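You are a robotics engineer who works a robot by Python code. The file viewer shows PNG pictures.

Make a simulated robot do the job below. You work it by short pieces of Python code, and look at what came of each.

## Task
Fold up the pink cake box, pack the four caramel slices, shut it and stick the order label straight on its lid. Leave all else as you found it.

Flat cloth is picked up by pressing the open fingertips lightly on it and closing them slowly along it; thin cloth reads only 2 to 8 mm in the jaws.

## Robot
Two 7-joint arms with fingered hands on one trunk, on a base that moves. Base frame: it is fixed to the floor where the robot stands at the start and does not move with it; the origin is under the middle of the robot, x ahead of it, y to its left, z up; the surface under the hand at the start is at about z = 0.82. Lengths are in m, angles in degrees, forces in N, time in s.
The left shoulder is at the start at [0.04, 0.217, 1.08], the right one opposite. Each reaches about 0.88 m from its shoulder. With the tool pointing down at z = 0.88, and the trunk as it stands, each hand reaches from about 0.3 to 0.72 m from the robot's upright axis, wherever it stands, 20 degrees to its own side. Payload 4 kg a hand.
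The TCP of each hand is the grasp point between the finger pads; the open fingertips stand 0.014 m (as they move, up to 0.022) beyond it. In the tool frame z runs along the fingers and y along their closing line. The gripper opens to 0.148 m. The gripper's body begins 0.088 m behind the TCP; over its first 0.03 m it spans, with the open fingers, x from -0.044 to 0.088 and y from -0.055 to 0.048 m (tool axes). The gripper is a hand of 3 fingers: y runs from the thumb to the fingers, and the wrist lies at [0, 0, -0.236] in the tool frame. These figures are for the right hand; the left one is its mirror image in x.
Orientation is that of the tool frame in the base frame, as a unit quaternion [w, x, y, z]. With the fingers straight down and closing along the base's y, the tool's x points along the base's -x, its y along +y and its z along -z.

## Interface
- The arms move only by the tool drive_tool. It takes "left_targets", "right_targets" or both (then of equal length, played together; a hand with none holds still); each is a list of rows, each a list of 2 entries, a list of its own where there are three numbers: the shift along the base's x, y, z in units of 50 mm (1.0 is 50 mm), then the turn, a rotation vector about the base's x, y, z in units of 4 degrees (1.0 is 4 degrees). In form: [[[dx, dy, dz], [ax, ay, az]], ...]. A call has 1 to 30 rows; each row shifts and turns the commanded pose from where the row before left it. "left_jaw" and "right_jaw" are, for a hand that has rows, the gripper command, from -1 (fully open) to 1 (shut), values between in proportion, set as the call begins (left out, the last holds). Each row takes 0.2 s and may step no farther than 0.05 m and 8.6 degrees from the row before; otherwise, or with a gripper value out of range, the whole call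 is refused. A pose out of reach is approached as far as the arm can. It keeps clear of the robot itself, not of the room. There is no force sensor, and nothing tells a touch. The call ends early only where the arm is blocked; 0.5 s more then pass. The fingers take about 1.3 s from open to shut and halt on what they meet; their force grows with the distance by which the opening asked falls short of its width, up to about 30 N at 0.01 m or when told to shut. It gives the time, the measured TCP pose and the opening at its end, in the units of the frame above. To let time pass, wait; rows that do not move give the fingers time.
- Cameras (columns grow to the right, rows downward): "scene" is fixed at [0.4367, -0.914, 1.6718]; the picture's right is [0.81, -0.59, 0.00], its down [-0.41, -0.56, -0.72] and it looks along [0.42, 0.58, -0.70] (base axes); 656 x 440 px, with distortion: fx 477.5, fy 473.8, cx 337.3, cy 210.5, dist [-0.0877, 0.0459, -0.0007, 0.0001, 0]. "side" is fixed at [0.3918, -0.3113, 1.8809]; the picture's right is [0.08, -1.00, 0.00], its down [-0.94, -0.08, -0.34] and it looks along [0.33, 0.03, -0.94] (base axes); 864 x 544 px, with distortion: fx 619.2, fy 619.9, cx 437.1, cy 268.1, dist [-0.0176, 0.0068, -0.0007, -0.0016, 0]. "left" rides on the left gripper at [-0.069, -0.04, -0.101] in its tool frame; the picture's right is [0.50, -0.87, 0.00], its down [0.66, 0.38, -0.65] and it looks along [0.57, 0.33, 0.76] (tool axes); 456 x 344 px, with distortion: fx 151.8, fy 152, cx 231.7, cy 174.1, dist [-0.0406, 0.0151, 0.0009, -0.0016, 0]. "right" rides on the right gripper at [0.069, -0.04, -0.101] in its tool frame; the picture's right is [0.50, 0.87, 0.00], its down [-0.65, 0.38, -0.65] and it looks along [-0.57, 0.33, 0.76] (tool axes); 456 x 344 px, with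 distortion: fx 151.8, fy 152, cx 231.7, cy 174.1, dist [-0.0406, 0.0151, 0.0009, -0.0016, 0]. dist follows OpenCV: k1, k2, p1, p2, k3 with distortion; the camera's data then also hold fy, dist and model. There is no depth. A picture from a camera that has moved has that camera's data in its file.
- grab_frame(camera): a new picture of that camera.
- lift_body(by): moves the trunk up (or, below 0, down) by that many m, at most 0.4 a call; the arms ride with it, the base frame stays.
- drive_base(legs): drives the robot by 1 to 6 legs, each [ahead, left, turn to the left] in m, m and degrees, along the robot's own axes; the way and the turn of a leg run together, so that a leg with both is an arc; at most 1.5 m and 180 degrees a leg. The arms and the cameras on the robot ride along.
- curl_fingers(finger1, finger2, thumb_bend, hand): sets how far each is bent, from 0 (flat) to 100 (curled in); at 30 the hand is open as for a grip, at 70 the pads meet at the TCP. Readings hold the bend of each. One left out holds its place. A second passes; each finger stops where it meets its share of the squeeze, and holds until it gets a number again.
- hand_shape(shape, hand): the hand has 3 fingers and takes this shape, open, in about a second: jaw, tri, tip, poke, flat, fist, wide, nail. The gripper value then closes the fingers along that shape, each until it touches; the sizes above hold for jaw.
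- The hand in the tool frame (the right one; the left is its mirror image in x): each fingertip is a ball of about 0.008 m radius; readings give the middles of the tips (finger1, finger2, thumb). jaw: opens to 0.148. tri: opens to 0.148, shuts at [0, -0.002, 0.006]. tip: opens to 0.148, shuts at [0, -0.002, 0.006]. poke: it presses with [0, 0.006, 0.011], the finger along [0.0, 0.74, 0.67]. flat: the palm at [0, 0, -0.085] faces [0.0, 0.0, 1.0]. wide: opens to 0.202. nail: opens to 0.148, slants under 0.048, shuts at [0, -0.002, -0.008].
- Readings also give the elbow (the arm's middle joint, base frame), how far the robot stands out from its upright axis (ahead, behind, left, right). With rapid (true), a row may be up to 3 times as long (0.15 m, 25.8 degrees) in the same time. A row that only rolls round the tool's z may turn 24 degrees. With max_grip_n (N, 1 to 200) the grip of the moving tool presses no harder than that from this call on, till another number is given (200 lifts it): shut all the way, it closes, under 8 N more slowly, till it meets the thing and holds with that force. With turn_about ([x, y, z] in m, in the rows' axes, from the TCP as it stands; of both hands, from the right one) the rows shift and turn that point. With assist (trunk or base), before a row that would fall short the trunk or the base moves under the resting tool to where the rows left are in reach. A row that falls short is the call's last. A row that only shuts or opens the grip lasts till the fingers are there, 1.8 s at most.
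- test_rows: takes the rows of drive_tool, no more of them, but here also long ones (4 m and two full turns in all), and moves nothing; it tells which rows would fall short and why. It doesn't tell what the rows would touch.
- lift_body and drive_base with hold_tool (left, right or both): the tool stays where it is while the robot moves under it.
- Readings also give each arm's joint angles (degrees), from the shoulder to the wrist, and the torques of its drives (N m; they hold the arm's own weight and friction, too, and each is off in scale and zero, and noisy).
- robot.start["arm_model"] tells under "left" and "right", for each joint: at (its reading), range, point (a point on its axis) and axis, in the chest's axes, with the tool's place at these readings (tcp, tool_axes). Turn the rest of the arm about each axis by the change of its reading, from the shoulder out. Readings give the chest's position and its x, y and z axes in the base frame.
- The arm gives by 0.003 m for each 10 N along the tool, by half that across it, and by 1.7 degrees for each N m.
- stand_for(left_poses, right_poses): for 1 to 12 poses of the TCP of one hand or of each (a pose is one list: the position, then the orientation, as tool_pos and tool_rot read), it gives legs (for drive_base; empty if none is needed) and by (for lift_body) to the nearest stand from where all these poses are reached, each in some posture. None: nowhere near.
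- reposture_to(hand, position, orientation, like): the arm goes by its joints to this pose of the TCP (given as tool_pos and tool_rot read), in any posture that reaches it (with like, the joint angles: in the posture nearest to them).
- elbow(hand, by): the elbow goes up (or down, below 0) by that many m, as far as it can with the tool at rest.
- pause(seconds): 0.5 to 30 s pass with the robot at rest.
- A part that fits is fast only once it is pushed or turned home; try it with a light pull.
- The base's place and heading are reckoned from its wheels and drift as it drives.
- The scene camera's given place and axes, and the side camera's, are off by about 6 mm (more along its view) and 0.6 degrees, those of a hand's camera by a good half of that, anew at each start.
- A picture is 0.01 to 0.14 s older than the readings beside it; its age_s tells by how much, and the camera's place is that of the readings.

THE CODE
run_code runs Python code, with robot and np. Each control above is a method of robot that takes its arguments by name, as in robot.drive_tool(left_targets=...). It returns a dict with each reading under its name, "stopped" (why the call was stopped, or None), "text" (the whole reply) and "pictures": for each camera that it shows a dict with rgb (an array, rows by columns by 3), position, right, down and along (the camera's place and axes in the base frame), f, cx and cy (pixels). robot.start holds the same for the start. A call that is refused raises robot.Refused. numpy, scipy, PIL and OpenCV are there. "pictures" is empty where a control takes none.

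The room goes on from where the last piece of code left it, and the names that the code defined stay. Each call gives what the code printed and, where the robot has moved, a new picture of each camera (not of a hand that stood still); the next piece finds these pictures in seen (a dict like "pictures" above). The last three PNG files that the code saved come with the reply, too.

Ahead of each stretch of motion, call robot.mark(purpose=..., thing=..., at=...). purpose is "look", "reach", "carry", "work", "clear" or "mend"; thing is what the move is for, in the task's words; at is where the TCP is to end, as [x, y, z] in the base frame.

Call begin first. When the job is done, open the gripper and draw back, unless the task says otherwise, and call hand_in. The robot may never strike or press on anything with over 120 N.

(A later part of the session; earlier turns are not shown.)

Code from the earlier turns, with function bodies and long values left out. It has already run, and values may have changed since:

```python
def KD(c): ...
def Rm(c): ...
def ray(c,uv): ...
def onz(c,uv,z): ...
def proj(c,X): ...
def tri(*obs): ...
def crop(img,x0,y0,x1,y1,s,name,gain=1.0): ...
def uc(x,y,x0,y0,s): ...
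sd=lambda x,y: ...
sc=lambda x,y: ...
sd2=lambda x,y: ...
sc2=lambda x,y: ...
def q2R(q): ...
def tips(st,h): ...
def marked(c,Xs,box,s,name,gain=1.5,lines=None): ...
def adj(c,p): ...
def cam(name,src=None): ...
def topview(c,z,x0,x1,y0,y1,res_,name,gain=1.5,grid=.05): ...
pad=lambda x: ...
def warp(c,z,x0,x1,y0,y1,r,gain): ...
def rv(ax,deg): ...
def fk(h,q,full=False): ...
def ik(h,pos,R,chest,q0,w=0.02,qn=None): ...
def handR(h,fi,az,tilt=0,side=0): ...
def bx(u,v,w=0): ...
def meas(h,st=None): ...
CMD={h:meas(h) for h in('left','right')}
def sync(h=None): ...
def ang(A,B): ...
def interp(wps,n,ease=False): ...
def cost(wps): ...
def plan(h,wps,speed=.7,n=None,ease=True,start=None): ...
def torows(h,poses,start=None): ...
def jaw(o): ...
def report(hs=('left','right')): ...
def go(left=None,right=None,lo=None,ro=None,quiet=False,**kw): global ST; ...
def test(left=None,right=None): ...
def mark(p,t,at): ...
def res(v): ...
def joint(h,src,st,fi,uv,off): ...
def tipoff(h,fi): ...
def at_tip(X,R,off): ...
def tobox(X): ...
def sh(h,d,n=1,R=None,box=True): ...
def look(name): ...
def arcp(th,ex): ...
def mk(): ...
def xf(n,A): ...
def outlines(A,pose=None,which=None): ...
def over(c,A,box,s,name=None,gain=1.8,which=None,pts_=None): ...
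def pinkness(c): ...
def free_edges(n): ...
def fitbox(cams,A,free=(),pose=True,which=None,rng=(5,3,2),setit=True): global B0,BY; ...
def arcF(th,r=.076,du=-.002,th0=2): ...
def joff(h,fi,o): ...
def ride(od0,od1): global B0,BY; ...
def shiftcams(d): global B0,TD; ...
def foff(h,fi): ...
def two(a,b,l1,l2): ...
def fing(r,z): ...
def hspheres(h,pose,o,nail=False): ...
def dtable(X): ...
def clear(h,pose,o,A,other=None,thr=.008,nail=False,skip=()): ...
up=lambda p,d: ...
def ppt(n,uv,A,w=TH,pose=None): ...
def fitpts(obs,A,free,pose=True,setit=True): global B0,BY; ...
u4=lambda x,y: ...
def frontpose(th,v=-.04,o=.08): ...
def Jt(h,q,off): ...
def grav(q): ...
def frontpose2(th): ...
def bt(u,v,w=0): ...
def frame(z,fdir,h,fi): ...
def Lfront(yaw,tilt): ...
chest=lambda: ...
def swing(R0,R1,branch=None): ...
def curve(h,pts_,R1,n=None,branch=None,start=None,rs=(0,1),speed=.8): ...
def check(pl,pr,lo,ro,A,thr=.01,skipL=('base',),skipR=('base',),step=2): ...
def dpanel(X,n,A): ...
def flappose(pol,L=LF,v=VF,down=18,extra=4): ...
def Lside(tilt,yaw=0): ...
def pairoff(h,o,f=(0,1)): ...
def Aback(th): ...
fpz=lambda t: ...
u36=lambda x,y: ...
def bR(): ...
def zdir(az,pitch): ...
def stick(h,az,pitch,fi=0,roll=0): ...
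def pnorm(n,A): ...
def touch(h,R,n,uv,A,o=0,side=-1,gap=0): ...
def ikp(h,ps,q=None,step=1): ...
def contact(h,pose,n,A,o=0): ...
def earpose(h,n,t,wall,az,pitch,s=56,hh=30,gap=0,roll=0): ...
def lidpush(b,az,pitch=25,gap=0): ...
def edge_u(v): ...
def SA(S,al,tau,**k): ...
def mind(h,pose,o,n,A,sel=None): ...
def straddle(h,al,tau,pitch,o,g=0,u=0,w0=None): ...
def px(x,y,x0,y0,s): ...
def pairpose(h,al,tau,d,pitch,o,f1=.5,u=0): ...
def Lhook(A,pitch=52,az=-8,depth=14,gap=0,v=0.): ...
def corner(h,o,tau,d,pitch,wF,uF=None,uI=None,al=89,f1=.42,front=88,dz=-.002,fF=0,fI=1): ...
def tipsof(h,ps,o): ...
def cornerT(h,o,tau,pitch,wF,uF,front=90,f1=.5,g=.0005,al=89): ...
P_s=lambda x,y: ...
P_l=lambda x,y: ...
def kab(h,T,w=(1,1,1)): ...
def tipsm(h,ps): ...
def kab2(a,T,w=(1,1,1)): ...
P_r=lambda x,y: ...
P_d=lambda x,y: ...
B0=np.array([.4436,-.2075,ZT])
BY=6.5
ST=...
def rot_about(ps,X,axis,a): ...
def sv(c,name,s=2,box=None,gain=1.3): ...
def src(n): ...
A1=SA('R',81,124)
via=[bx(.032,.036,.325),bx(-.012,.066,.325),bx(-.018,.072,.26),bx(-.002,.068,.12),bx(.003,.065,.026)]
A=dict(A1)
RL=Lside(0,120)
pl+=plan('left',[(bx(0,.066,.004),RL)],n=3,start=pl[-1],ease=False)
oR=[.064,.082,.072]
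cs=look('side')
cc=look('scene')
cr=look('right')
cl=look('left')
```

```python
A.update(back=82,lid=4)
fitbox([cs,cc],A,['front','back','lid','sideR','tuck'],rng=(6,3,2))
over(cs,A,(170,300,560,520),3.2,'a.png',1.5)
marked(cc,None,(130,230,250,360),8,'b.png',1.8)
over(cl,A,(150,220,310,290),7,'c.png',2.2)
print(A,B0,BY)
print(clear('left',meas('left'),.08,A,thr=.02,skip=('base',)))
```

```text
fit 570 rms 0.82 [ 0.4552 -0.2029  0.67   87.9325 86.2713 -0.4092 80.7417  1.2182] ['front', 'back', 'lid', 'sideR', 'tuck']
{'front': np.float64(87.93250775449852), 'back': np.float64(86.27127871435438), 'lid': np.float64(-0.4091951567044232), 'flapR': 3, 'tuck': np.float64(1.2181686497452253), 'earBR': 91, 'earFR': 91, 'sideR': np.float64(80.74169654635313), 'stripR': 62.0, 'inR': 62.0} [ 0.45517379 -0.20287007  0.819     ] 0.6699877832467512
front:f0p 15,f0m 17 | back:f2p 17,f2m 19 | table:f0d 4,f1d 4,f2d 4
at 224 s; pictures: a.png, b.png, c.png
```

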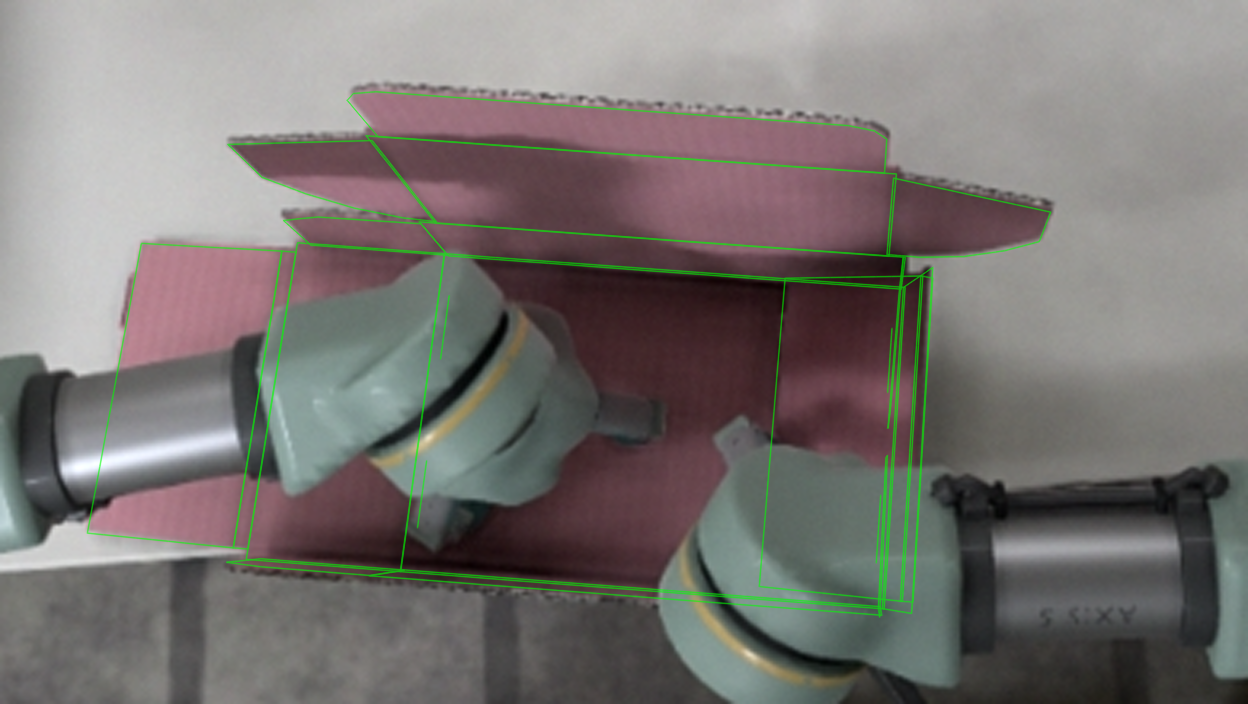

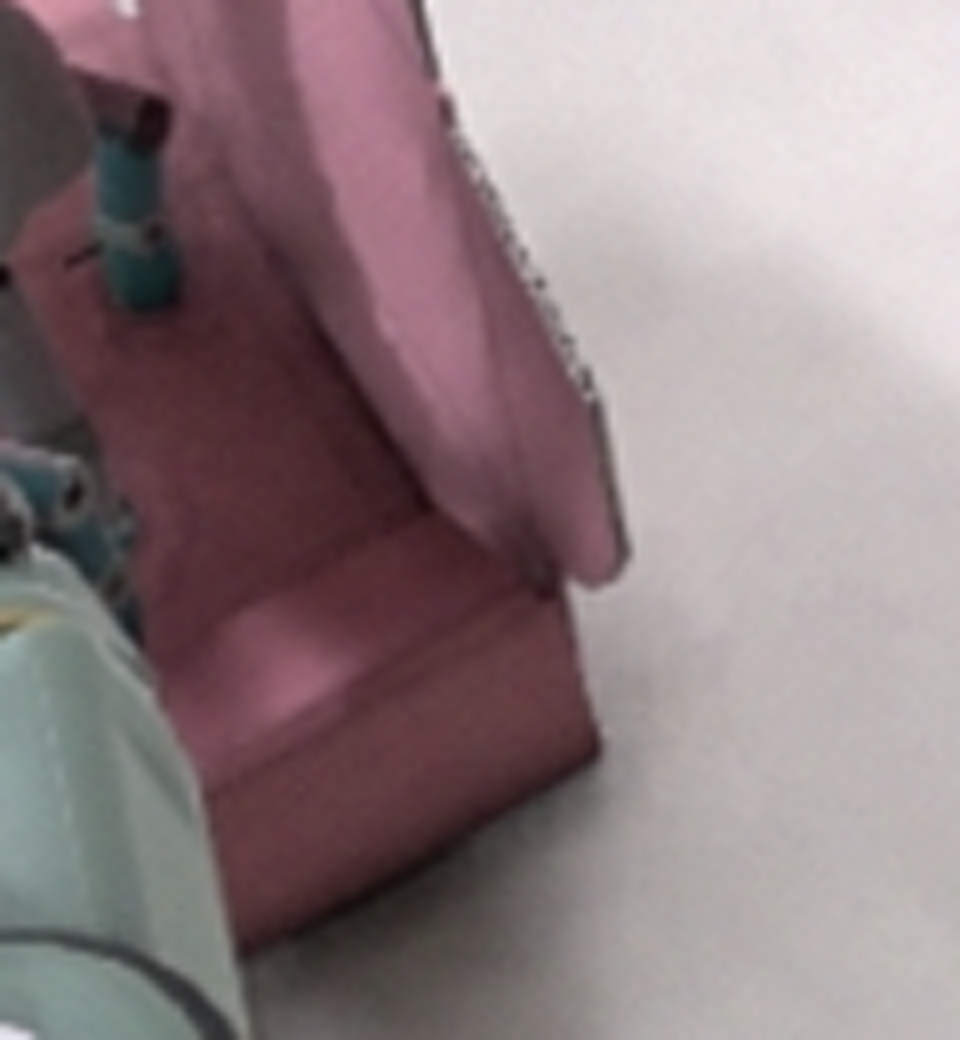

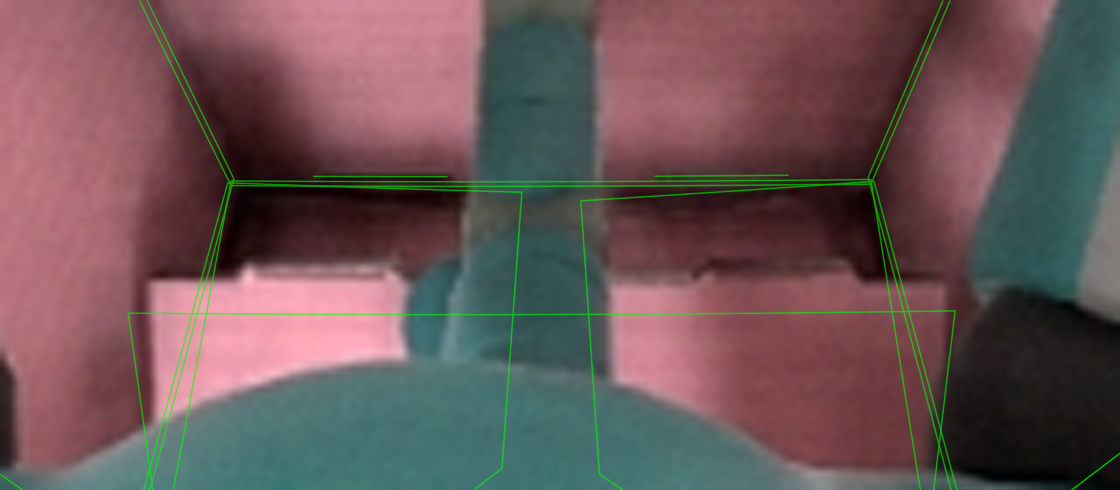

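```python
import linecache,re
ks=[k for k in linecache.cache.keys() if not k.startswith('/usr') and 'site-packages' not in k]
print(len(ks),ks[-3:])
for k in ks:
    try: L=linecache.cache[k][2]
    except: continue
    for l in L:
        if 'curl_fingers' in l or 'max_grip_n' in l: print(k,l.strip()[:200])
fitpts([(cl,'inR',(-73.5,-283),px(150,281,150,220,7)),(cl,'inR',(73.5,-283),px(946,283,150,220,7))],A,['inR'],pose=False)
print(A)
```

```text
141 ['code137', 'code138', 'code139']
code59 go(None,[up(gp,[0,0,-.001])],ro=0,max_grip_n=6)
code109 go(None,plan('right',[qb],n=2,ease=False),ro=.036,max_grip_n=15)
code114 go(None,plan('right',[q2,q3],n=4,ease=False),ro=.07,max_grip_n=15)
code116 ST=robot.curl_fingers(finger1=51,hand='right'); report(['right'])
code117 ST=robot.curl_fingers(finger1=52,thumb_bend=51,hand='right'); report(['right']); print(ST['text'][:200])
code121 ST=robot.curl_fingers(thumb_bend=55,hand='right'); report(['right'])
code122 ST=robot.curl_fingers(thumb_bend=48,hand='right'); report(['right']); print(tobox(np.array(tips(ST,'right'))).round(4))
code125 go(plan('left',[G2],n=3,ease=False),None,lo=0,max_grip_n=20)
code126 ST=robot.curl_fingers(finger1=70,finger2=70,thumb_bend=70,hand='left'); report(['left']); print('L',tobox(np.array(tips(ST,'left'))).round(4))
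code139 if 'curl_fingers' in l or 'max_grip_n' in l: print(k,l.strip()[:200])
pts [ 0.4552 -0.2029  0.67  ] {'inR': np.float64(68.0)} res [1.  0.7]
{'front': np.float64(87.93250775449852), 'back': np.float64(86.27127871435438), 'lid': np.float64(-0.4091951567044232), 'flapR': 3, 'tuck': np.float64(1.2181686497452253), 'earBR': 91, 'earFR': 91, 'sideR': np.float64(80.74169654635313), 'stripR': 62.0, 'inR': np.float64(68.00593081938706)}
at 224 s; pictures: none, as the robot has not moved
```

```python
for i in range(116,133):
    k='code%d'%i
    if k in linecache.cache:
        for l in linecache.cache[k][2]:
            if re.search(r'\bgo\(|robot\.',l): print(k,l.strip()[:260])
print(ST['right_bend'],ST['right_fingertips'],ST['right_opening'],ST['right_shape'])
print(ST['text'])
```

```text
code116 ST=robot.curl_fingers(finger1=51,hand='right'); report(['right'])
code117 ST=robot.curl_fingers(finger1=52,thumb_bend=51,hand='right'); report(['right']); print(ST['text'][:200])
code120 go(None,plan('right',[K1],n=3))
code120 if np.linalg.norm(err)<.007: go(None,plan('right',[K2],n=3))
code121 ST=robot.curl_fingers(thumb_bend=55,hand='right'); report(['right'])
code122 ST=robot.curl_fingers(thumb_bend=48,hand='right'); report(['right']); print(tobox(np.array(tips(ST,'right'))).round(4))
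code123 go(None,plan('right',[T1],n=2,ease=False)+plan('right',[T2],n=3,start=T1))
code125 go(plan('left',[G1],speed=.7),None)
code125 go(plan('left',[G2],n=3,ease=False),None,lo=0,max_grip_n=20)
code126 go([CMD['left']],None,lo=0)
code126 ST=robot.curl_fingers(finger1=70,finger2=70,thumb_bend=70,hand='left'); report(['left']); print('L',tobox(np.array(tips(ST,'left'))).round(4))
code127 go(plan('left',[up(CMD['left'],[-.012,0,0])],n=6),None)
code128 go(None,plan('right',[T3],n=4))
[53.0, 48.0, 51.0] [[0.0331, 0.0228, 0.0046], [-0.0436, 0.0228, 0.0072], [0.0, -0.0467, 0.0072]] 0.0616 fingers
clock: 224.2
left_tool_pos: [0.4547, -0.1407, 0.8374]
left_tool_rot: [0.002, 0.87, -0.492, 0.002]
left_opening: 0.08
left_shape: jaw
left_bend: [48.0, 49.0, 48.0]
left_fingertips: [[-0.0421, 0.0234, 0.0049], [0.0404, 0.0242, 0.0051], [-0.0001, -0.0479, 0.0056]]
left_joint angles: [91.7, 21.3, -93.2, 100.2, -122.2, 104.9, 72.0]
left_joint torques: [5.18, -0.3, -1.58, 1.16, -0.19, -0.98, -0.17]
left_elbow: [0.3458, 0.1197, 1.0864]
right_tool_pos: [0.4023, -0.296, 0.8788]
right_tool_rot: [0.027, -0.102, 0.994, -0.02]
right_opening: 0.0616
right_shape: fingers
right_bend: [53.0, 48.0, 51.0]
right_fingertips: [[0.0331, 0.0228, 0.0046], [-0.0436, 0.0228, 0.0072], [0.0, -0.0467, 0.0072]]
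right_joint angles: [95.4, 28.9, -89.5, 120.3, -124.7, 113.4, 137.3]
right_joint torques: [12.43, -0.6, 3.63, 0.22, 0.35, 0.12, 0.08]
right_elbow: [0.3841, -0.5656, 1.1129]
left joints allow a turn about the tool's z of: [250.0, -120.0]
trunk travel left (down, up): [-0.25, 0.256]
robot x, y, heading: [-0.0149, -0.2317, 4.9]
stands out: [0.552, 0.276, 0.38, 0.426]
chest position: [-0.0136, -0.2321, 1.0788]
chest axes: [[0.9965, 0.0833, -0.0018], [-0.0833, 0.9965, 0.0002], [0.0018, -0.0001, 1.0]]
at 224 s; pictures: none, as the robot has not moved
```

```python
mark('work','roll the right inner wall over into its slots',bx(-.05,-.115,.045))
ax=bR()[:,0]
T4=rot_about(CMD['right'],bx(0,-.122,.001),ax,-7)
print(tipsm('right',T4), ikp('right',[T4]))
go(None,plan('right',[T4],n=4))
print((tobox(tips(ST,'left'))*1000).round(1)); print((tobox(tips(ST,'right'))*1000).round(1),ST['right_bend'])
cs=look('side'); cc=look('scene'); cr=look('right'); cl=look('left')
A.update(sideR=88,stripR=65,inR=65)
over(cl,A,(130,80,330,290),5,'b.png',2)
over(cr,A,(60,50,420,290),3.3,'c.png',1.8)
```

```text
[[-0.0902, -0.0712, 0.0453], [-0.0149, -0.0567, 0.0444], [-0.0445, -0.1324, 0.0551]] [(array([  97.,   23.,  -94.,  116., -126.,  117.,  136.]), np.float64(0.0))]
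right pos [ 0.3997 -0.2887  0.8742] err [-2.8  0.9  0.8] ang 0.3 open 0.0616 bend [53.0, 48.0, 51.0] q [97.9, 23.0, -93.8, 117.0, -125.3, 117.5, 136.7] 
   tips [[0.0331, 0.0228, 0.0046], [-0.0431, 0.0218, 0.0069], [0.0, -0.0467, 0.0072]] tq [13.4, -0.86, 4.35, 0.54, 0.31, 0.01, 0.15]
[[-40.9  89.2  12.9]
 [  0.6  17.4  12.3]
 [ 42.1  89.3  12.5]]
[[ -93.1  -70.5   46.2]
 [ -18.1  -56.6   45.6]
 [ -47.  -131.5   55.9]] [53.0, 48.0, 51.0]
at 226 s; pictures: scene, right, side, b.png, c.png
```

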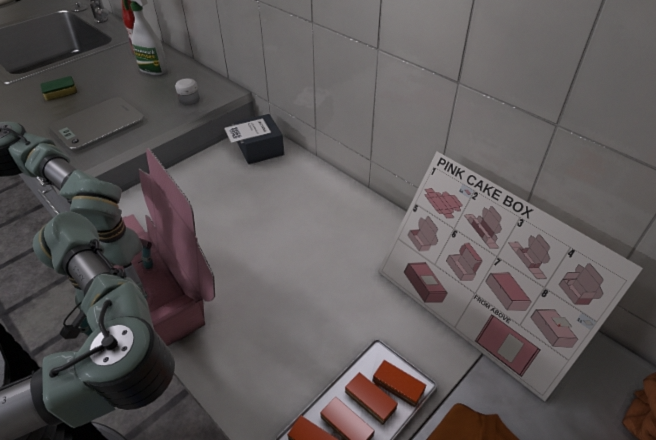

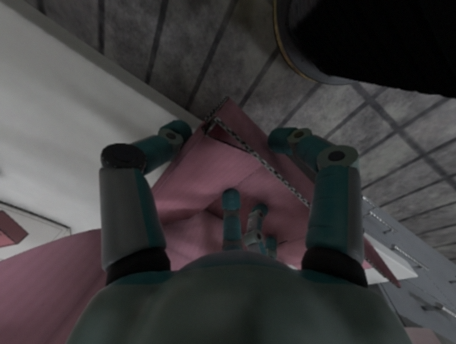

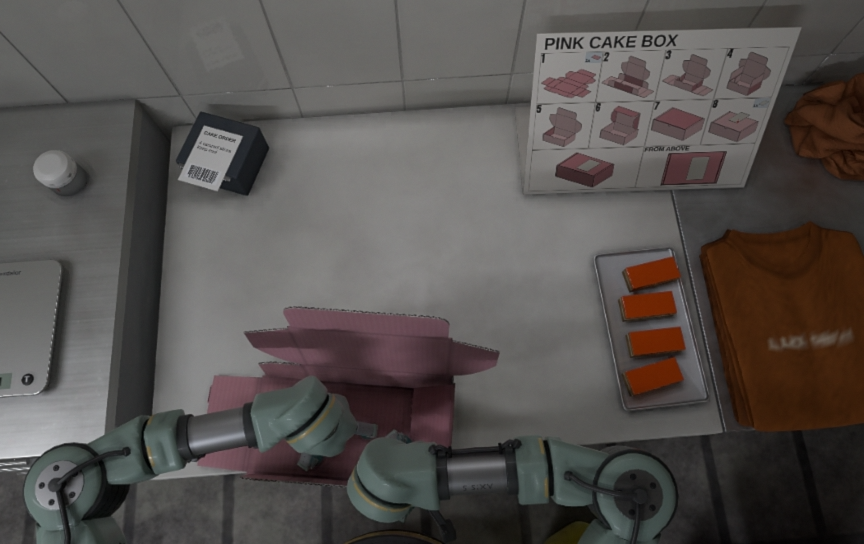

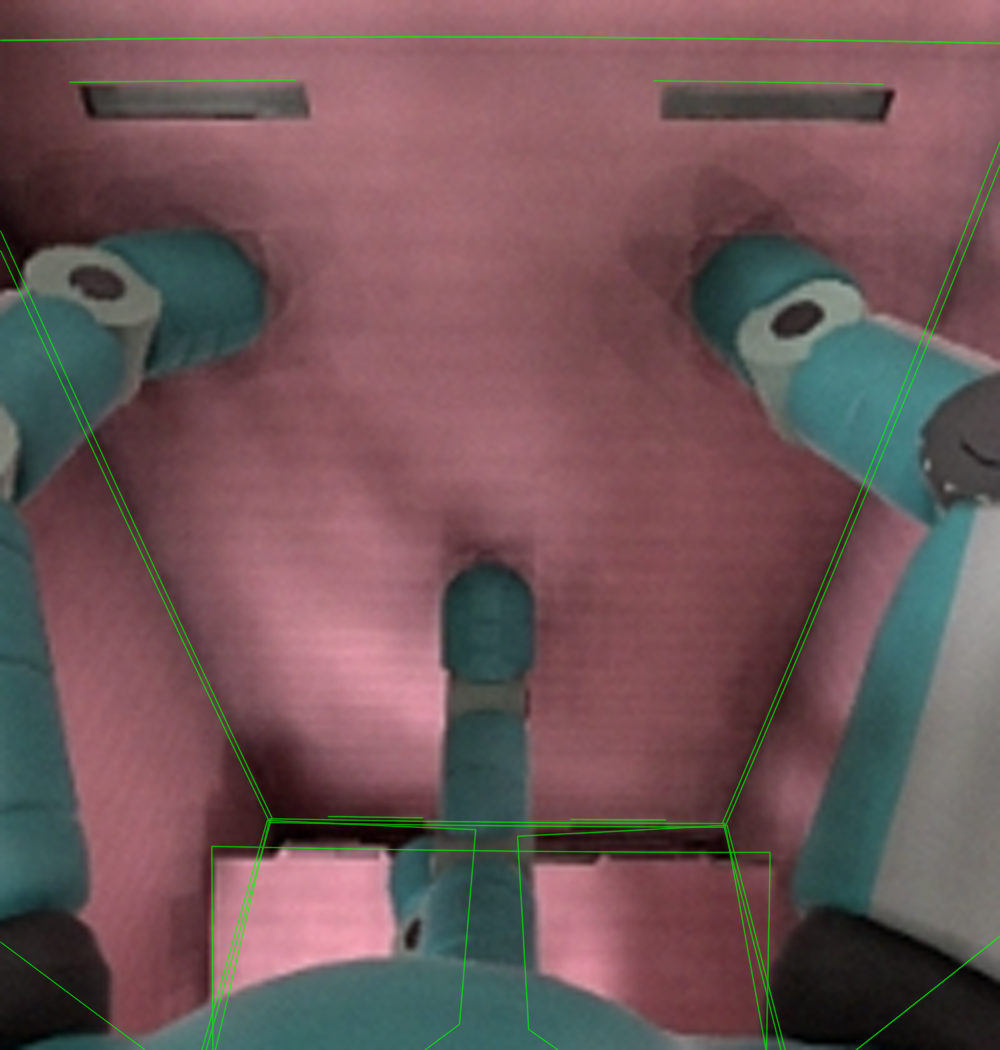

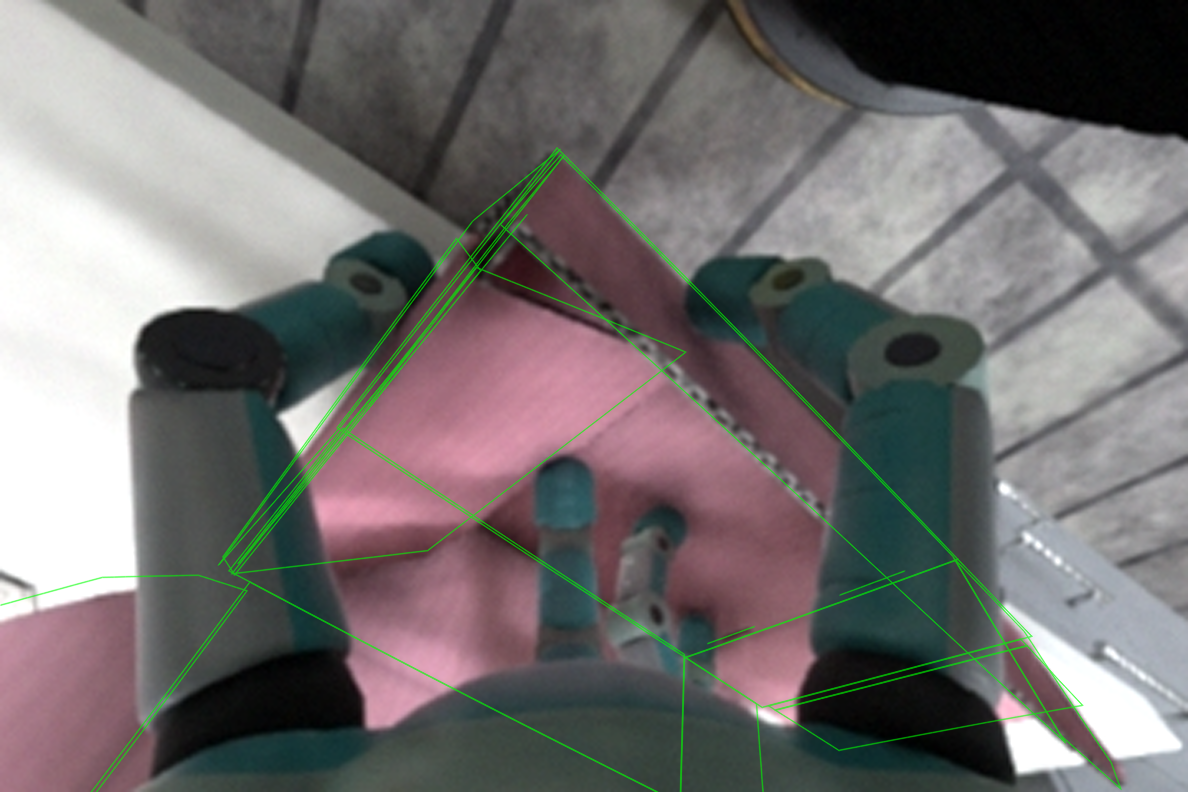

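```python
ST=robot.curl_fingers(finger1=54,finger2=64,thumb_bend=66,hand='right'); report(['right'])
print((tobox(tips(ST,'left'))*1000).round(1)); print((tobox(tips(ST,'right'))*1000).round(1),ST['right_bend'])
cs=look('side'); cc=look('scene'); cr=look('right'); cl=look('left')
A.update(sideR=89,stripR=70,inR=68,back=83,front=87)
over(cl,A,(130,150,330,290),5,'b.png',2)
over(cr,A,(60,50,420,290),3.3,'c.png',1.8)
```

```text
right pos [ 0.4005 -0.2899  0.8758] err [-2.  -0.3  2.4] ang 0.3 open 0.0574 bend [54.0, 49.0, 54.0] q [98.0, 23.0, -93.9, 116.9, -125.2, 117.6, 136.5] 
   tips [[0.0335, 0.0193, 0.0061], [-0.0381, 0.0236, 0.0068], [0.0, -0.0448, 0.0093]] tq [12.61, -2.02, 4.03, 0.09, 0.36, -0.3, 0.13]
[[-40.9  89.3  13.1]
 [  0.4  17.4  12.4]
 [ 42.1  89.3  12.5]]
[[ -91.9  -75.4   46.9]
 [ -22.6  -57.1   46.9]
 [ -46.5 -131.2   55.2]] [54.0, 49.0, 54.0]
at 227 s; pictures: scene, right, side, b.png, c.png
```

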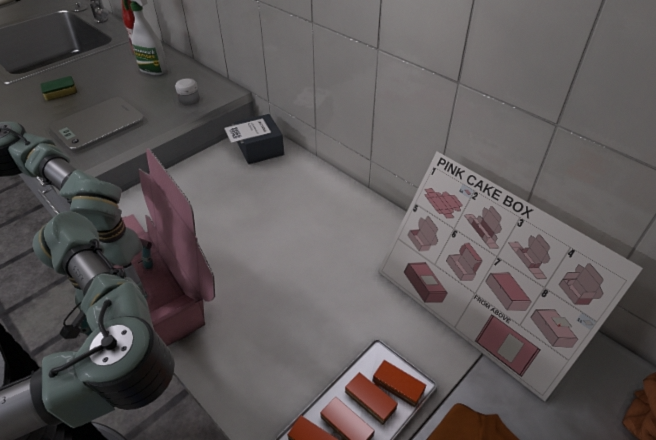

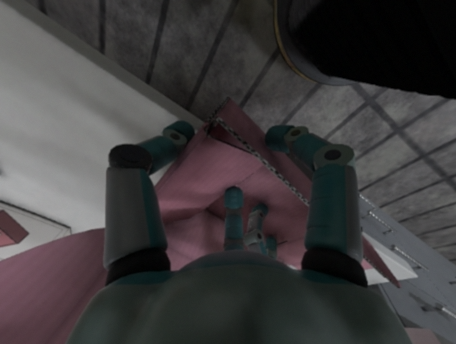

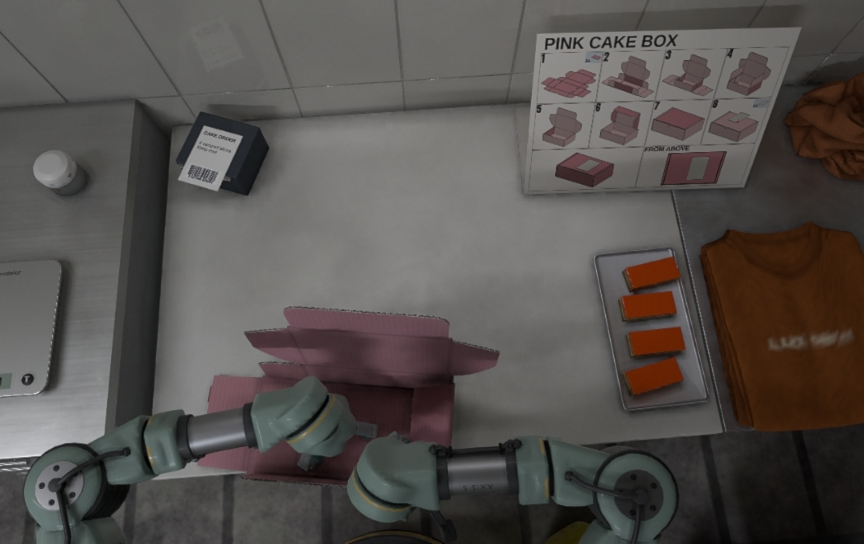

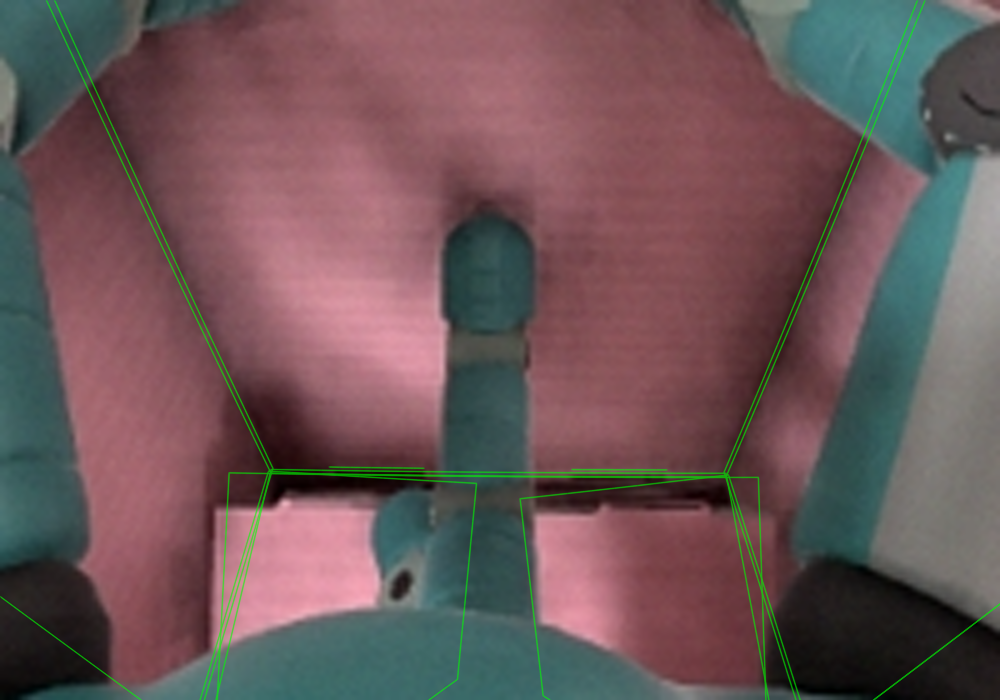

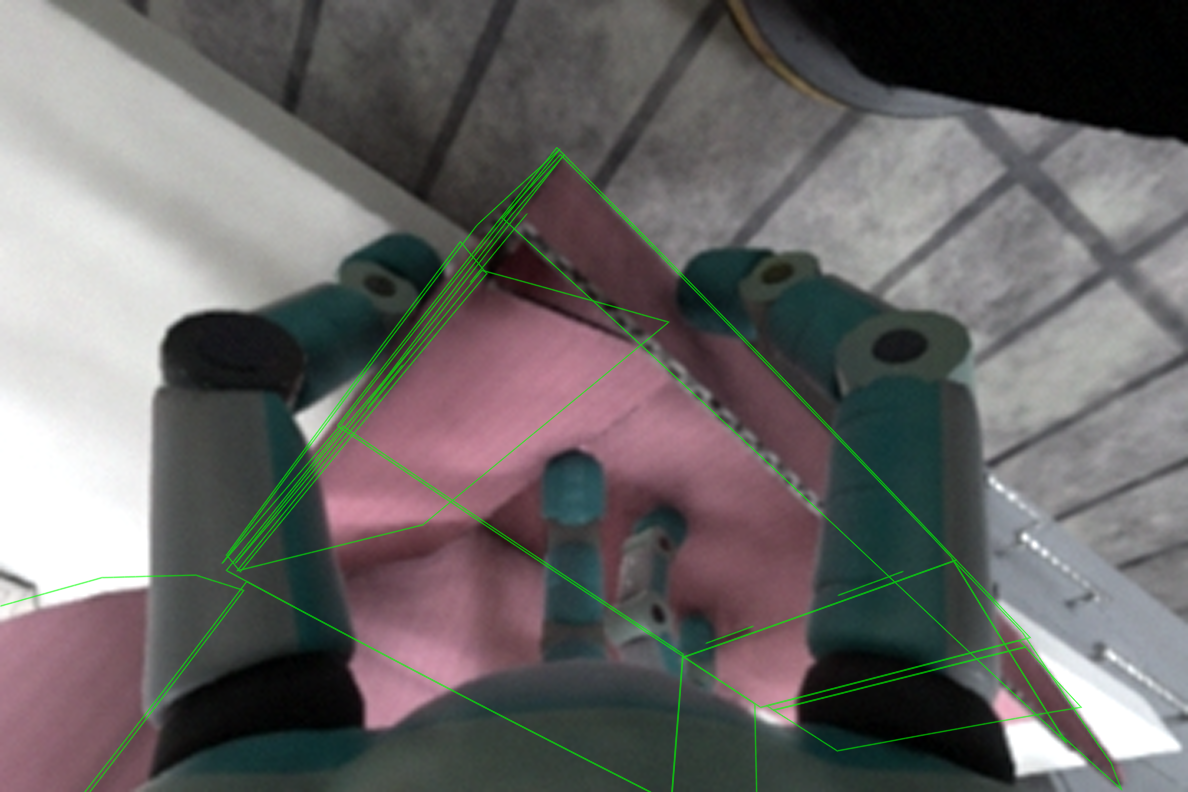

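```python
T5=[up(T4,[.002,-.0025,-.004]),up(T4,[.003,-.005,-.008]),up(T4,[.003,-.008,-.011]),up(T4,[.003,-.011,-.014])]
go(None,T5+[T5[-1]])
def state(box=(130,150,330,290)):
    global cs,cc,cr,cl
    print('L',(tobox(tips(ST,'left'))*1000).round(1).tolist(),ST['left_bend']); print('R',(tobox(tips(ST,'right'))*1000).round(1).tolist(),ST['right_bend'])
    cs=look('side'); cc=look('scene'); cr=look('right'); cl=look('left')
state()
A.update(sideR=89,stripR=72,inR=70,back=83,front=87)
over(cl,A,(130,150,330,290),5,'b.png',2)
over(cr,A,(60,50,420,290),3.3,'c.png',1.8)
```

```text
right pos [ 0.4033 -0.2988  0.8624] err [-2.3  1.7  3. ] ang 0.7 open 0.0488 bend [54.0, 51.0, 57.0] q [96.7, 24.8, -94.7, 118.1, -126.8, 116.2, 136.7] 
   tips [[0.0317, 0.0184, 0.0068], [-0.0379, 0.0225, 0.0065], [0.0005, -0.0381, 0.0083]] tq [11.07, 1.01, 2.21, 0.0, -0.1, 0.21, 0.23]
L [[-40.2, 89.6, 13.3], [0.5, 17.7, 12.5], [42.2, 89.7, 12.6]] [48.0, 48.0, 48.0]
R [[-87.1, -84.9, 32.7], [-19.8, -67.0, 34.5], [-45.7, -133.6, 41.4]] [54.0, 51.0, 57.0]
at 228 s; pictures: scene, right, side, b.png, c.png
```

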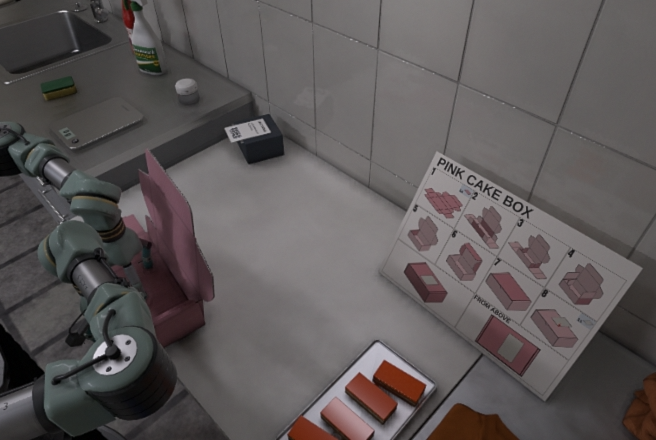

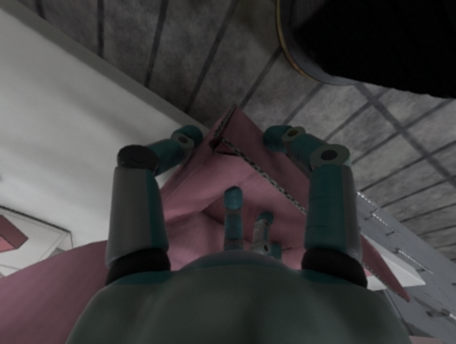

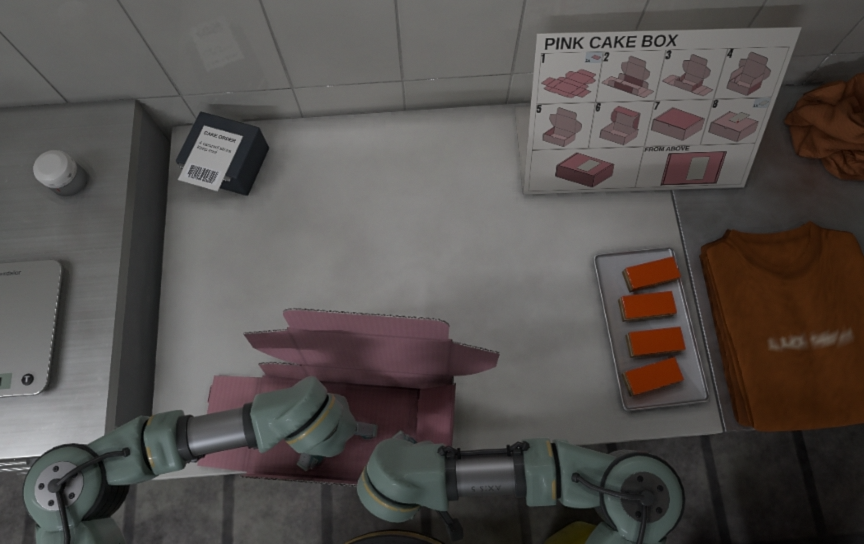

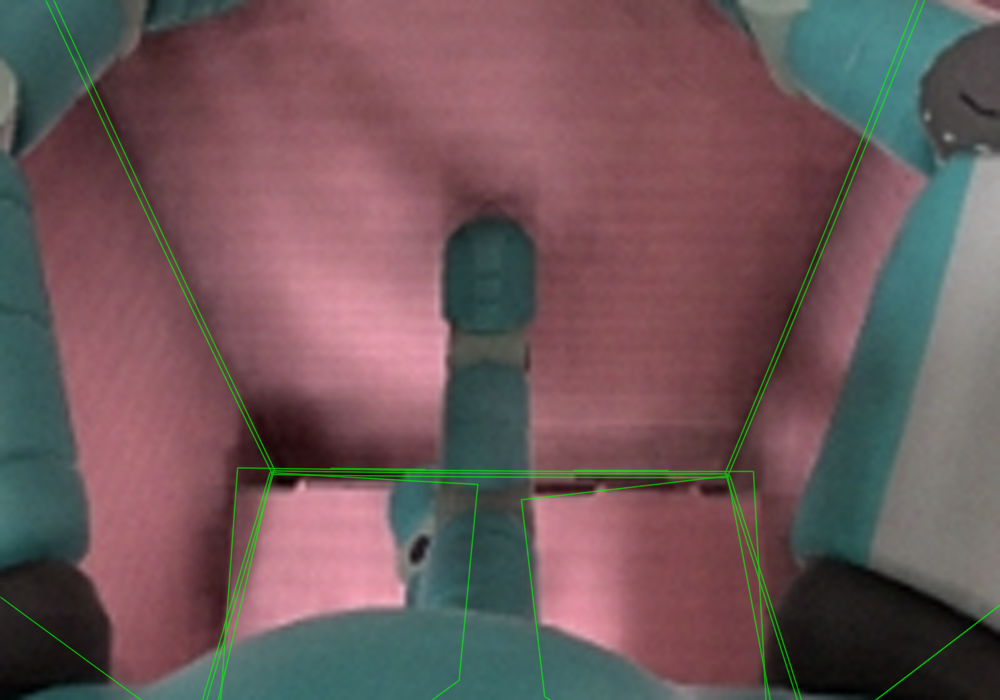

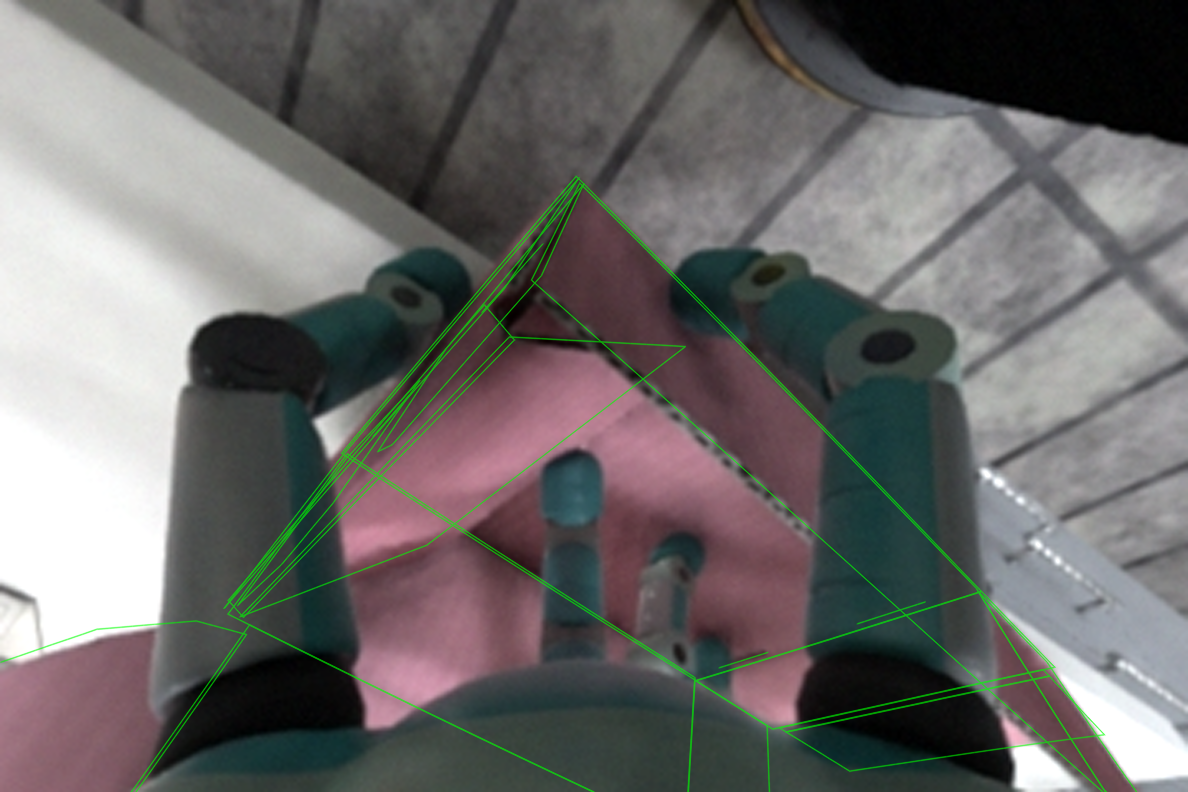

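```python
T6=[up(T4,[.003,-.011,-.014])]+[up(T4,[.003,-.011-.0028*i,-.014-.0018*i]) for i in range(1,5)]
go(None,T6+[T6[-1]],max_grip_n=25)
state()
A.update(sideR=89,stripR=76,inR=76,back=83,front=87)
over(cl,A,(130,150,330,290),5,'b.png',2)
over(cr,A,(60,50,420,290),3.3,'c.png',1.8)
```

```text
right pos [ 0.4043 -0.306   0.8605] err [-1.4  5.7  8.3] ang 1.8 open 0.0418 bend [54.0, 49.0, 61.0] q [96.3, 26.7, -94.9, 119.5, -127.7, 115.2, 136.5] 
   tips [[0.0324, 0.0167, 0.0071], [-0.038, 0.0266, 0.0054], [0.0, -0.0301, 0.0087]] tq [8.83, 2.16, 0.26, -0.15, 0.09, 0.81, 0.34]
L [[-39.6, 88.3, 13.6], [1.0, 16.4, 13.0], [42.7, 88.4, 12.9]] [49.0, 48.0, 48.0]
R [[-86.5, -94.1, 30.5], [-19.9, -69.6, 33.8], [-45.4, -132.9, 37.5]] [54.0, 49.0, 61.0]
at 230 s; pictures: scene, right, side, b.png, c.png
```

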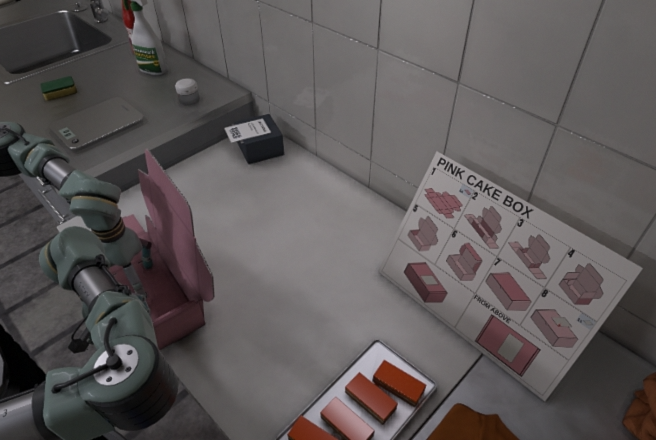

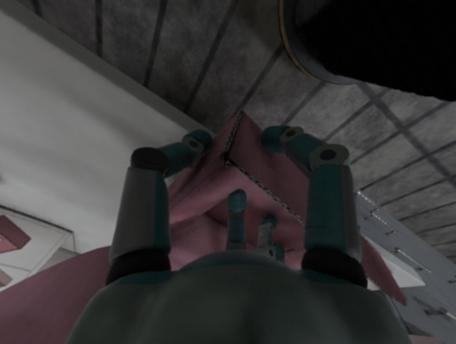

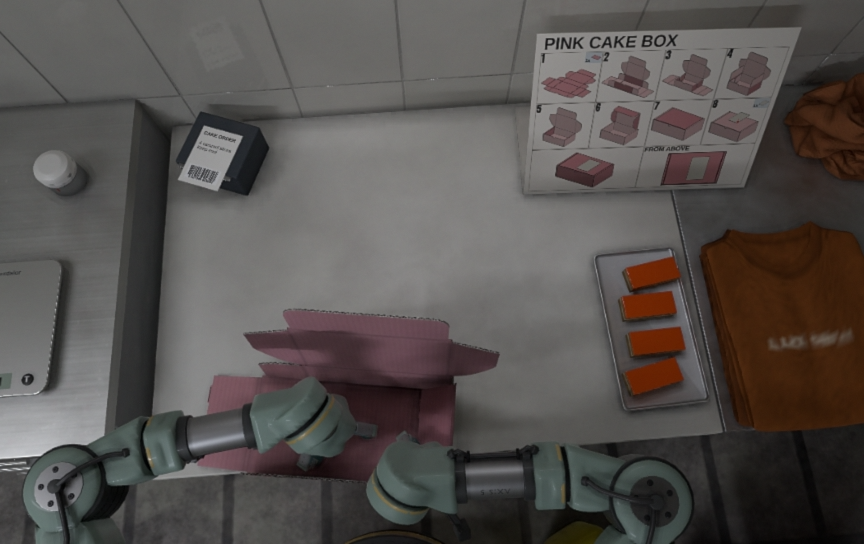

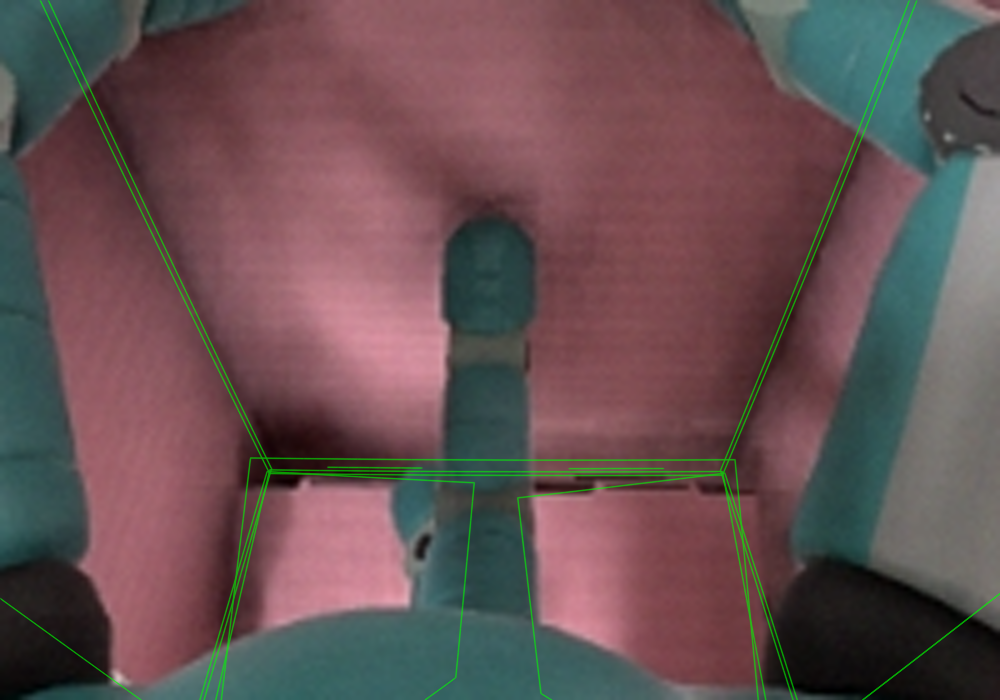

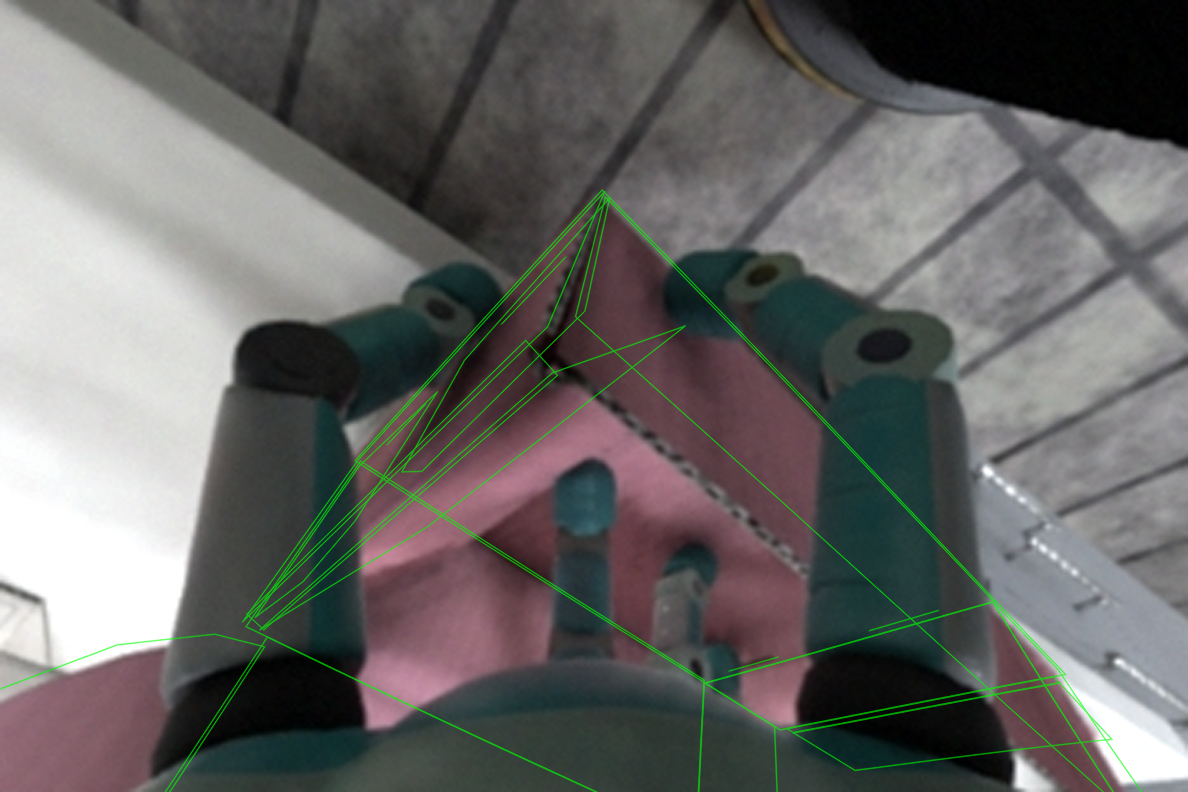

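```python
marked(cr,None,(150,95,330,235),7,'a.png',2.6)
marked(cc,None,(130,250,230,360),9,'b.png',2.2)
marked(cs,None,(380,360,480,490),8,'c.png',2.4)
print(A)
```

```text
{'front': 87, 'back': 83, 'lid': np.float64(-0.4091951567044232), 'flapR': 3, 'tuck': np.float64(1.2181686497452253), 'earBR': 91, 'earFR': 91, 'sideR': 89, 'stripR': 76, 'inR': 76}
at 230 s; pictures: a.png, b.png, c.png
```

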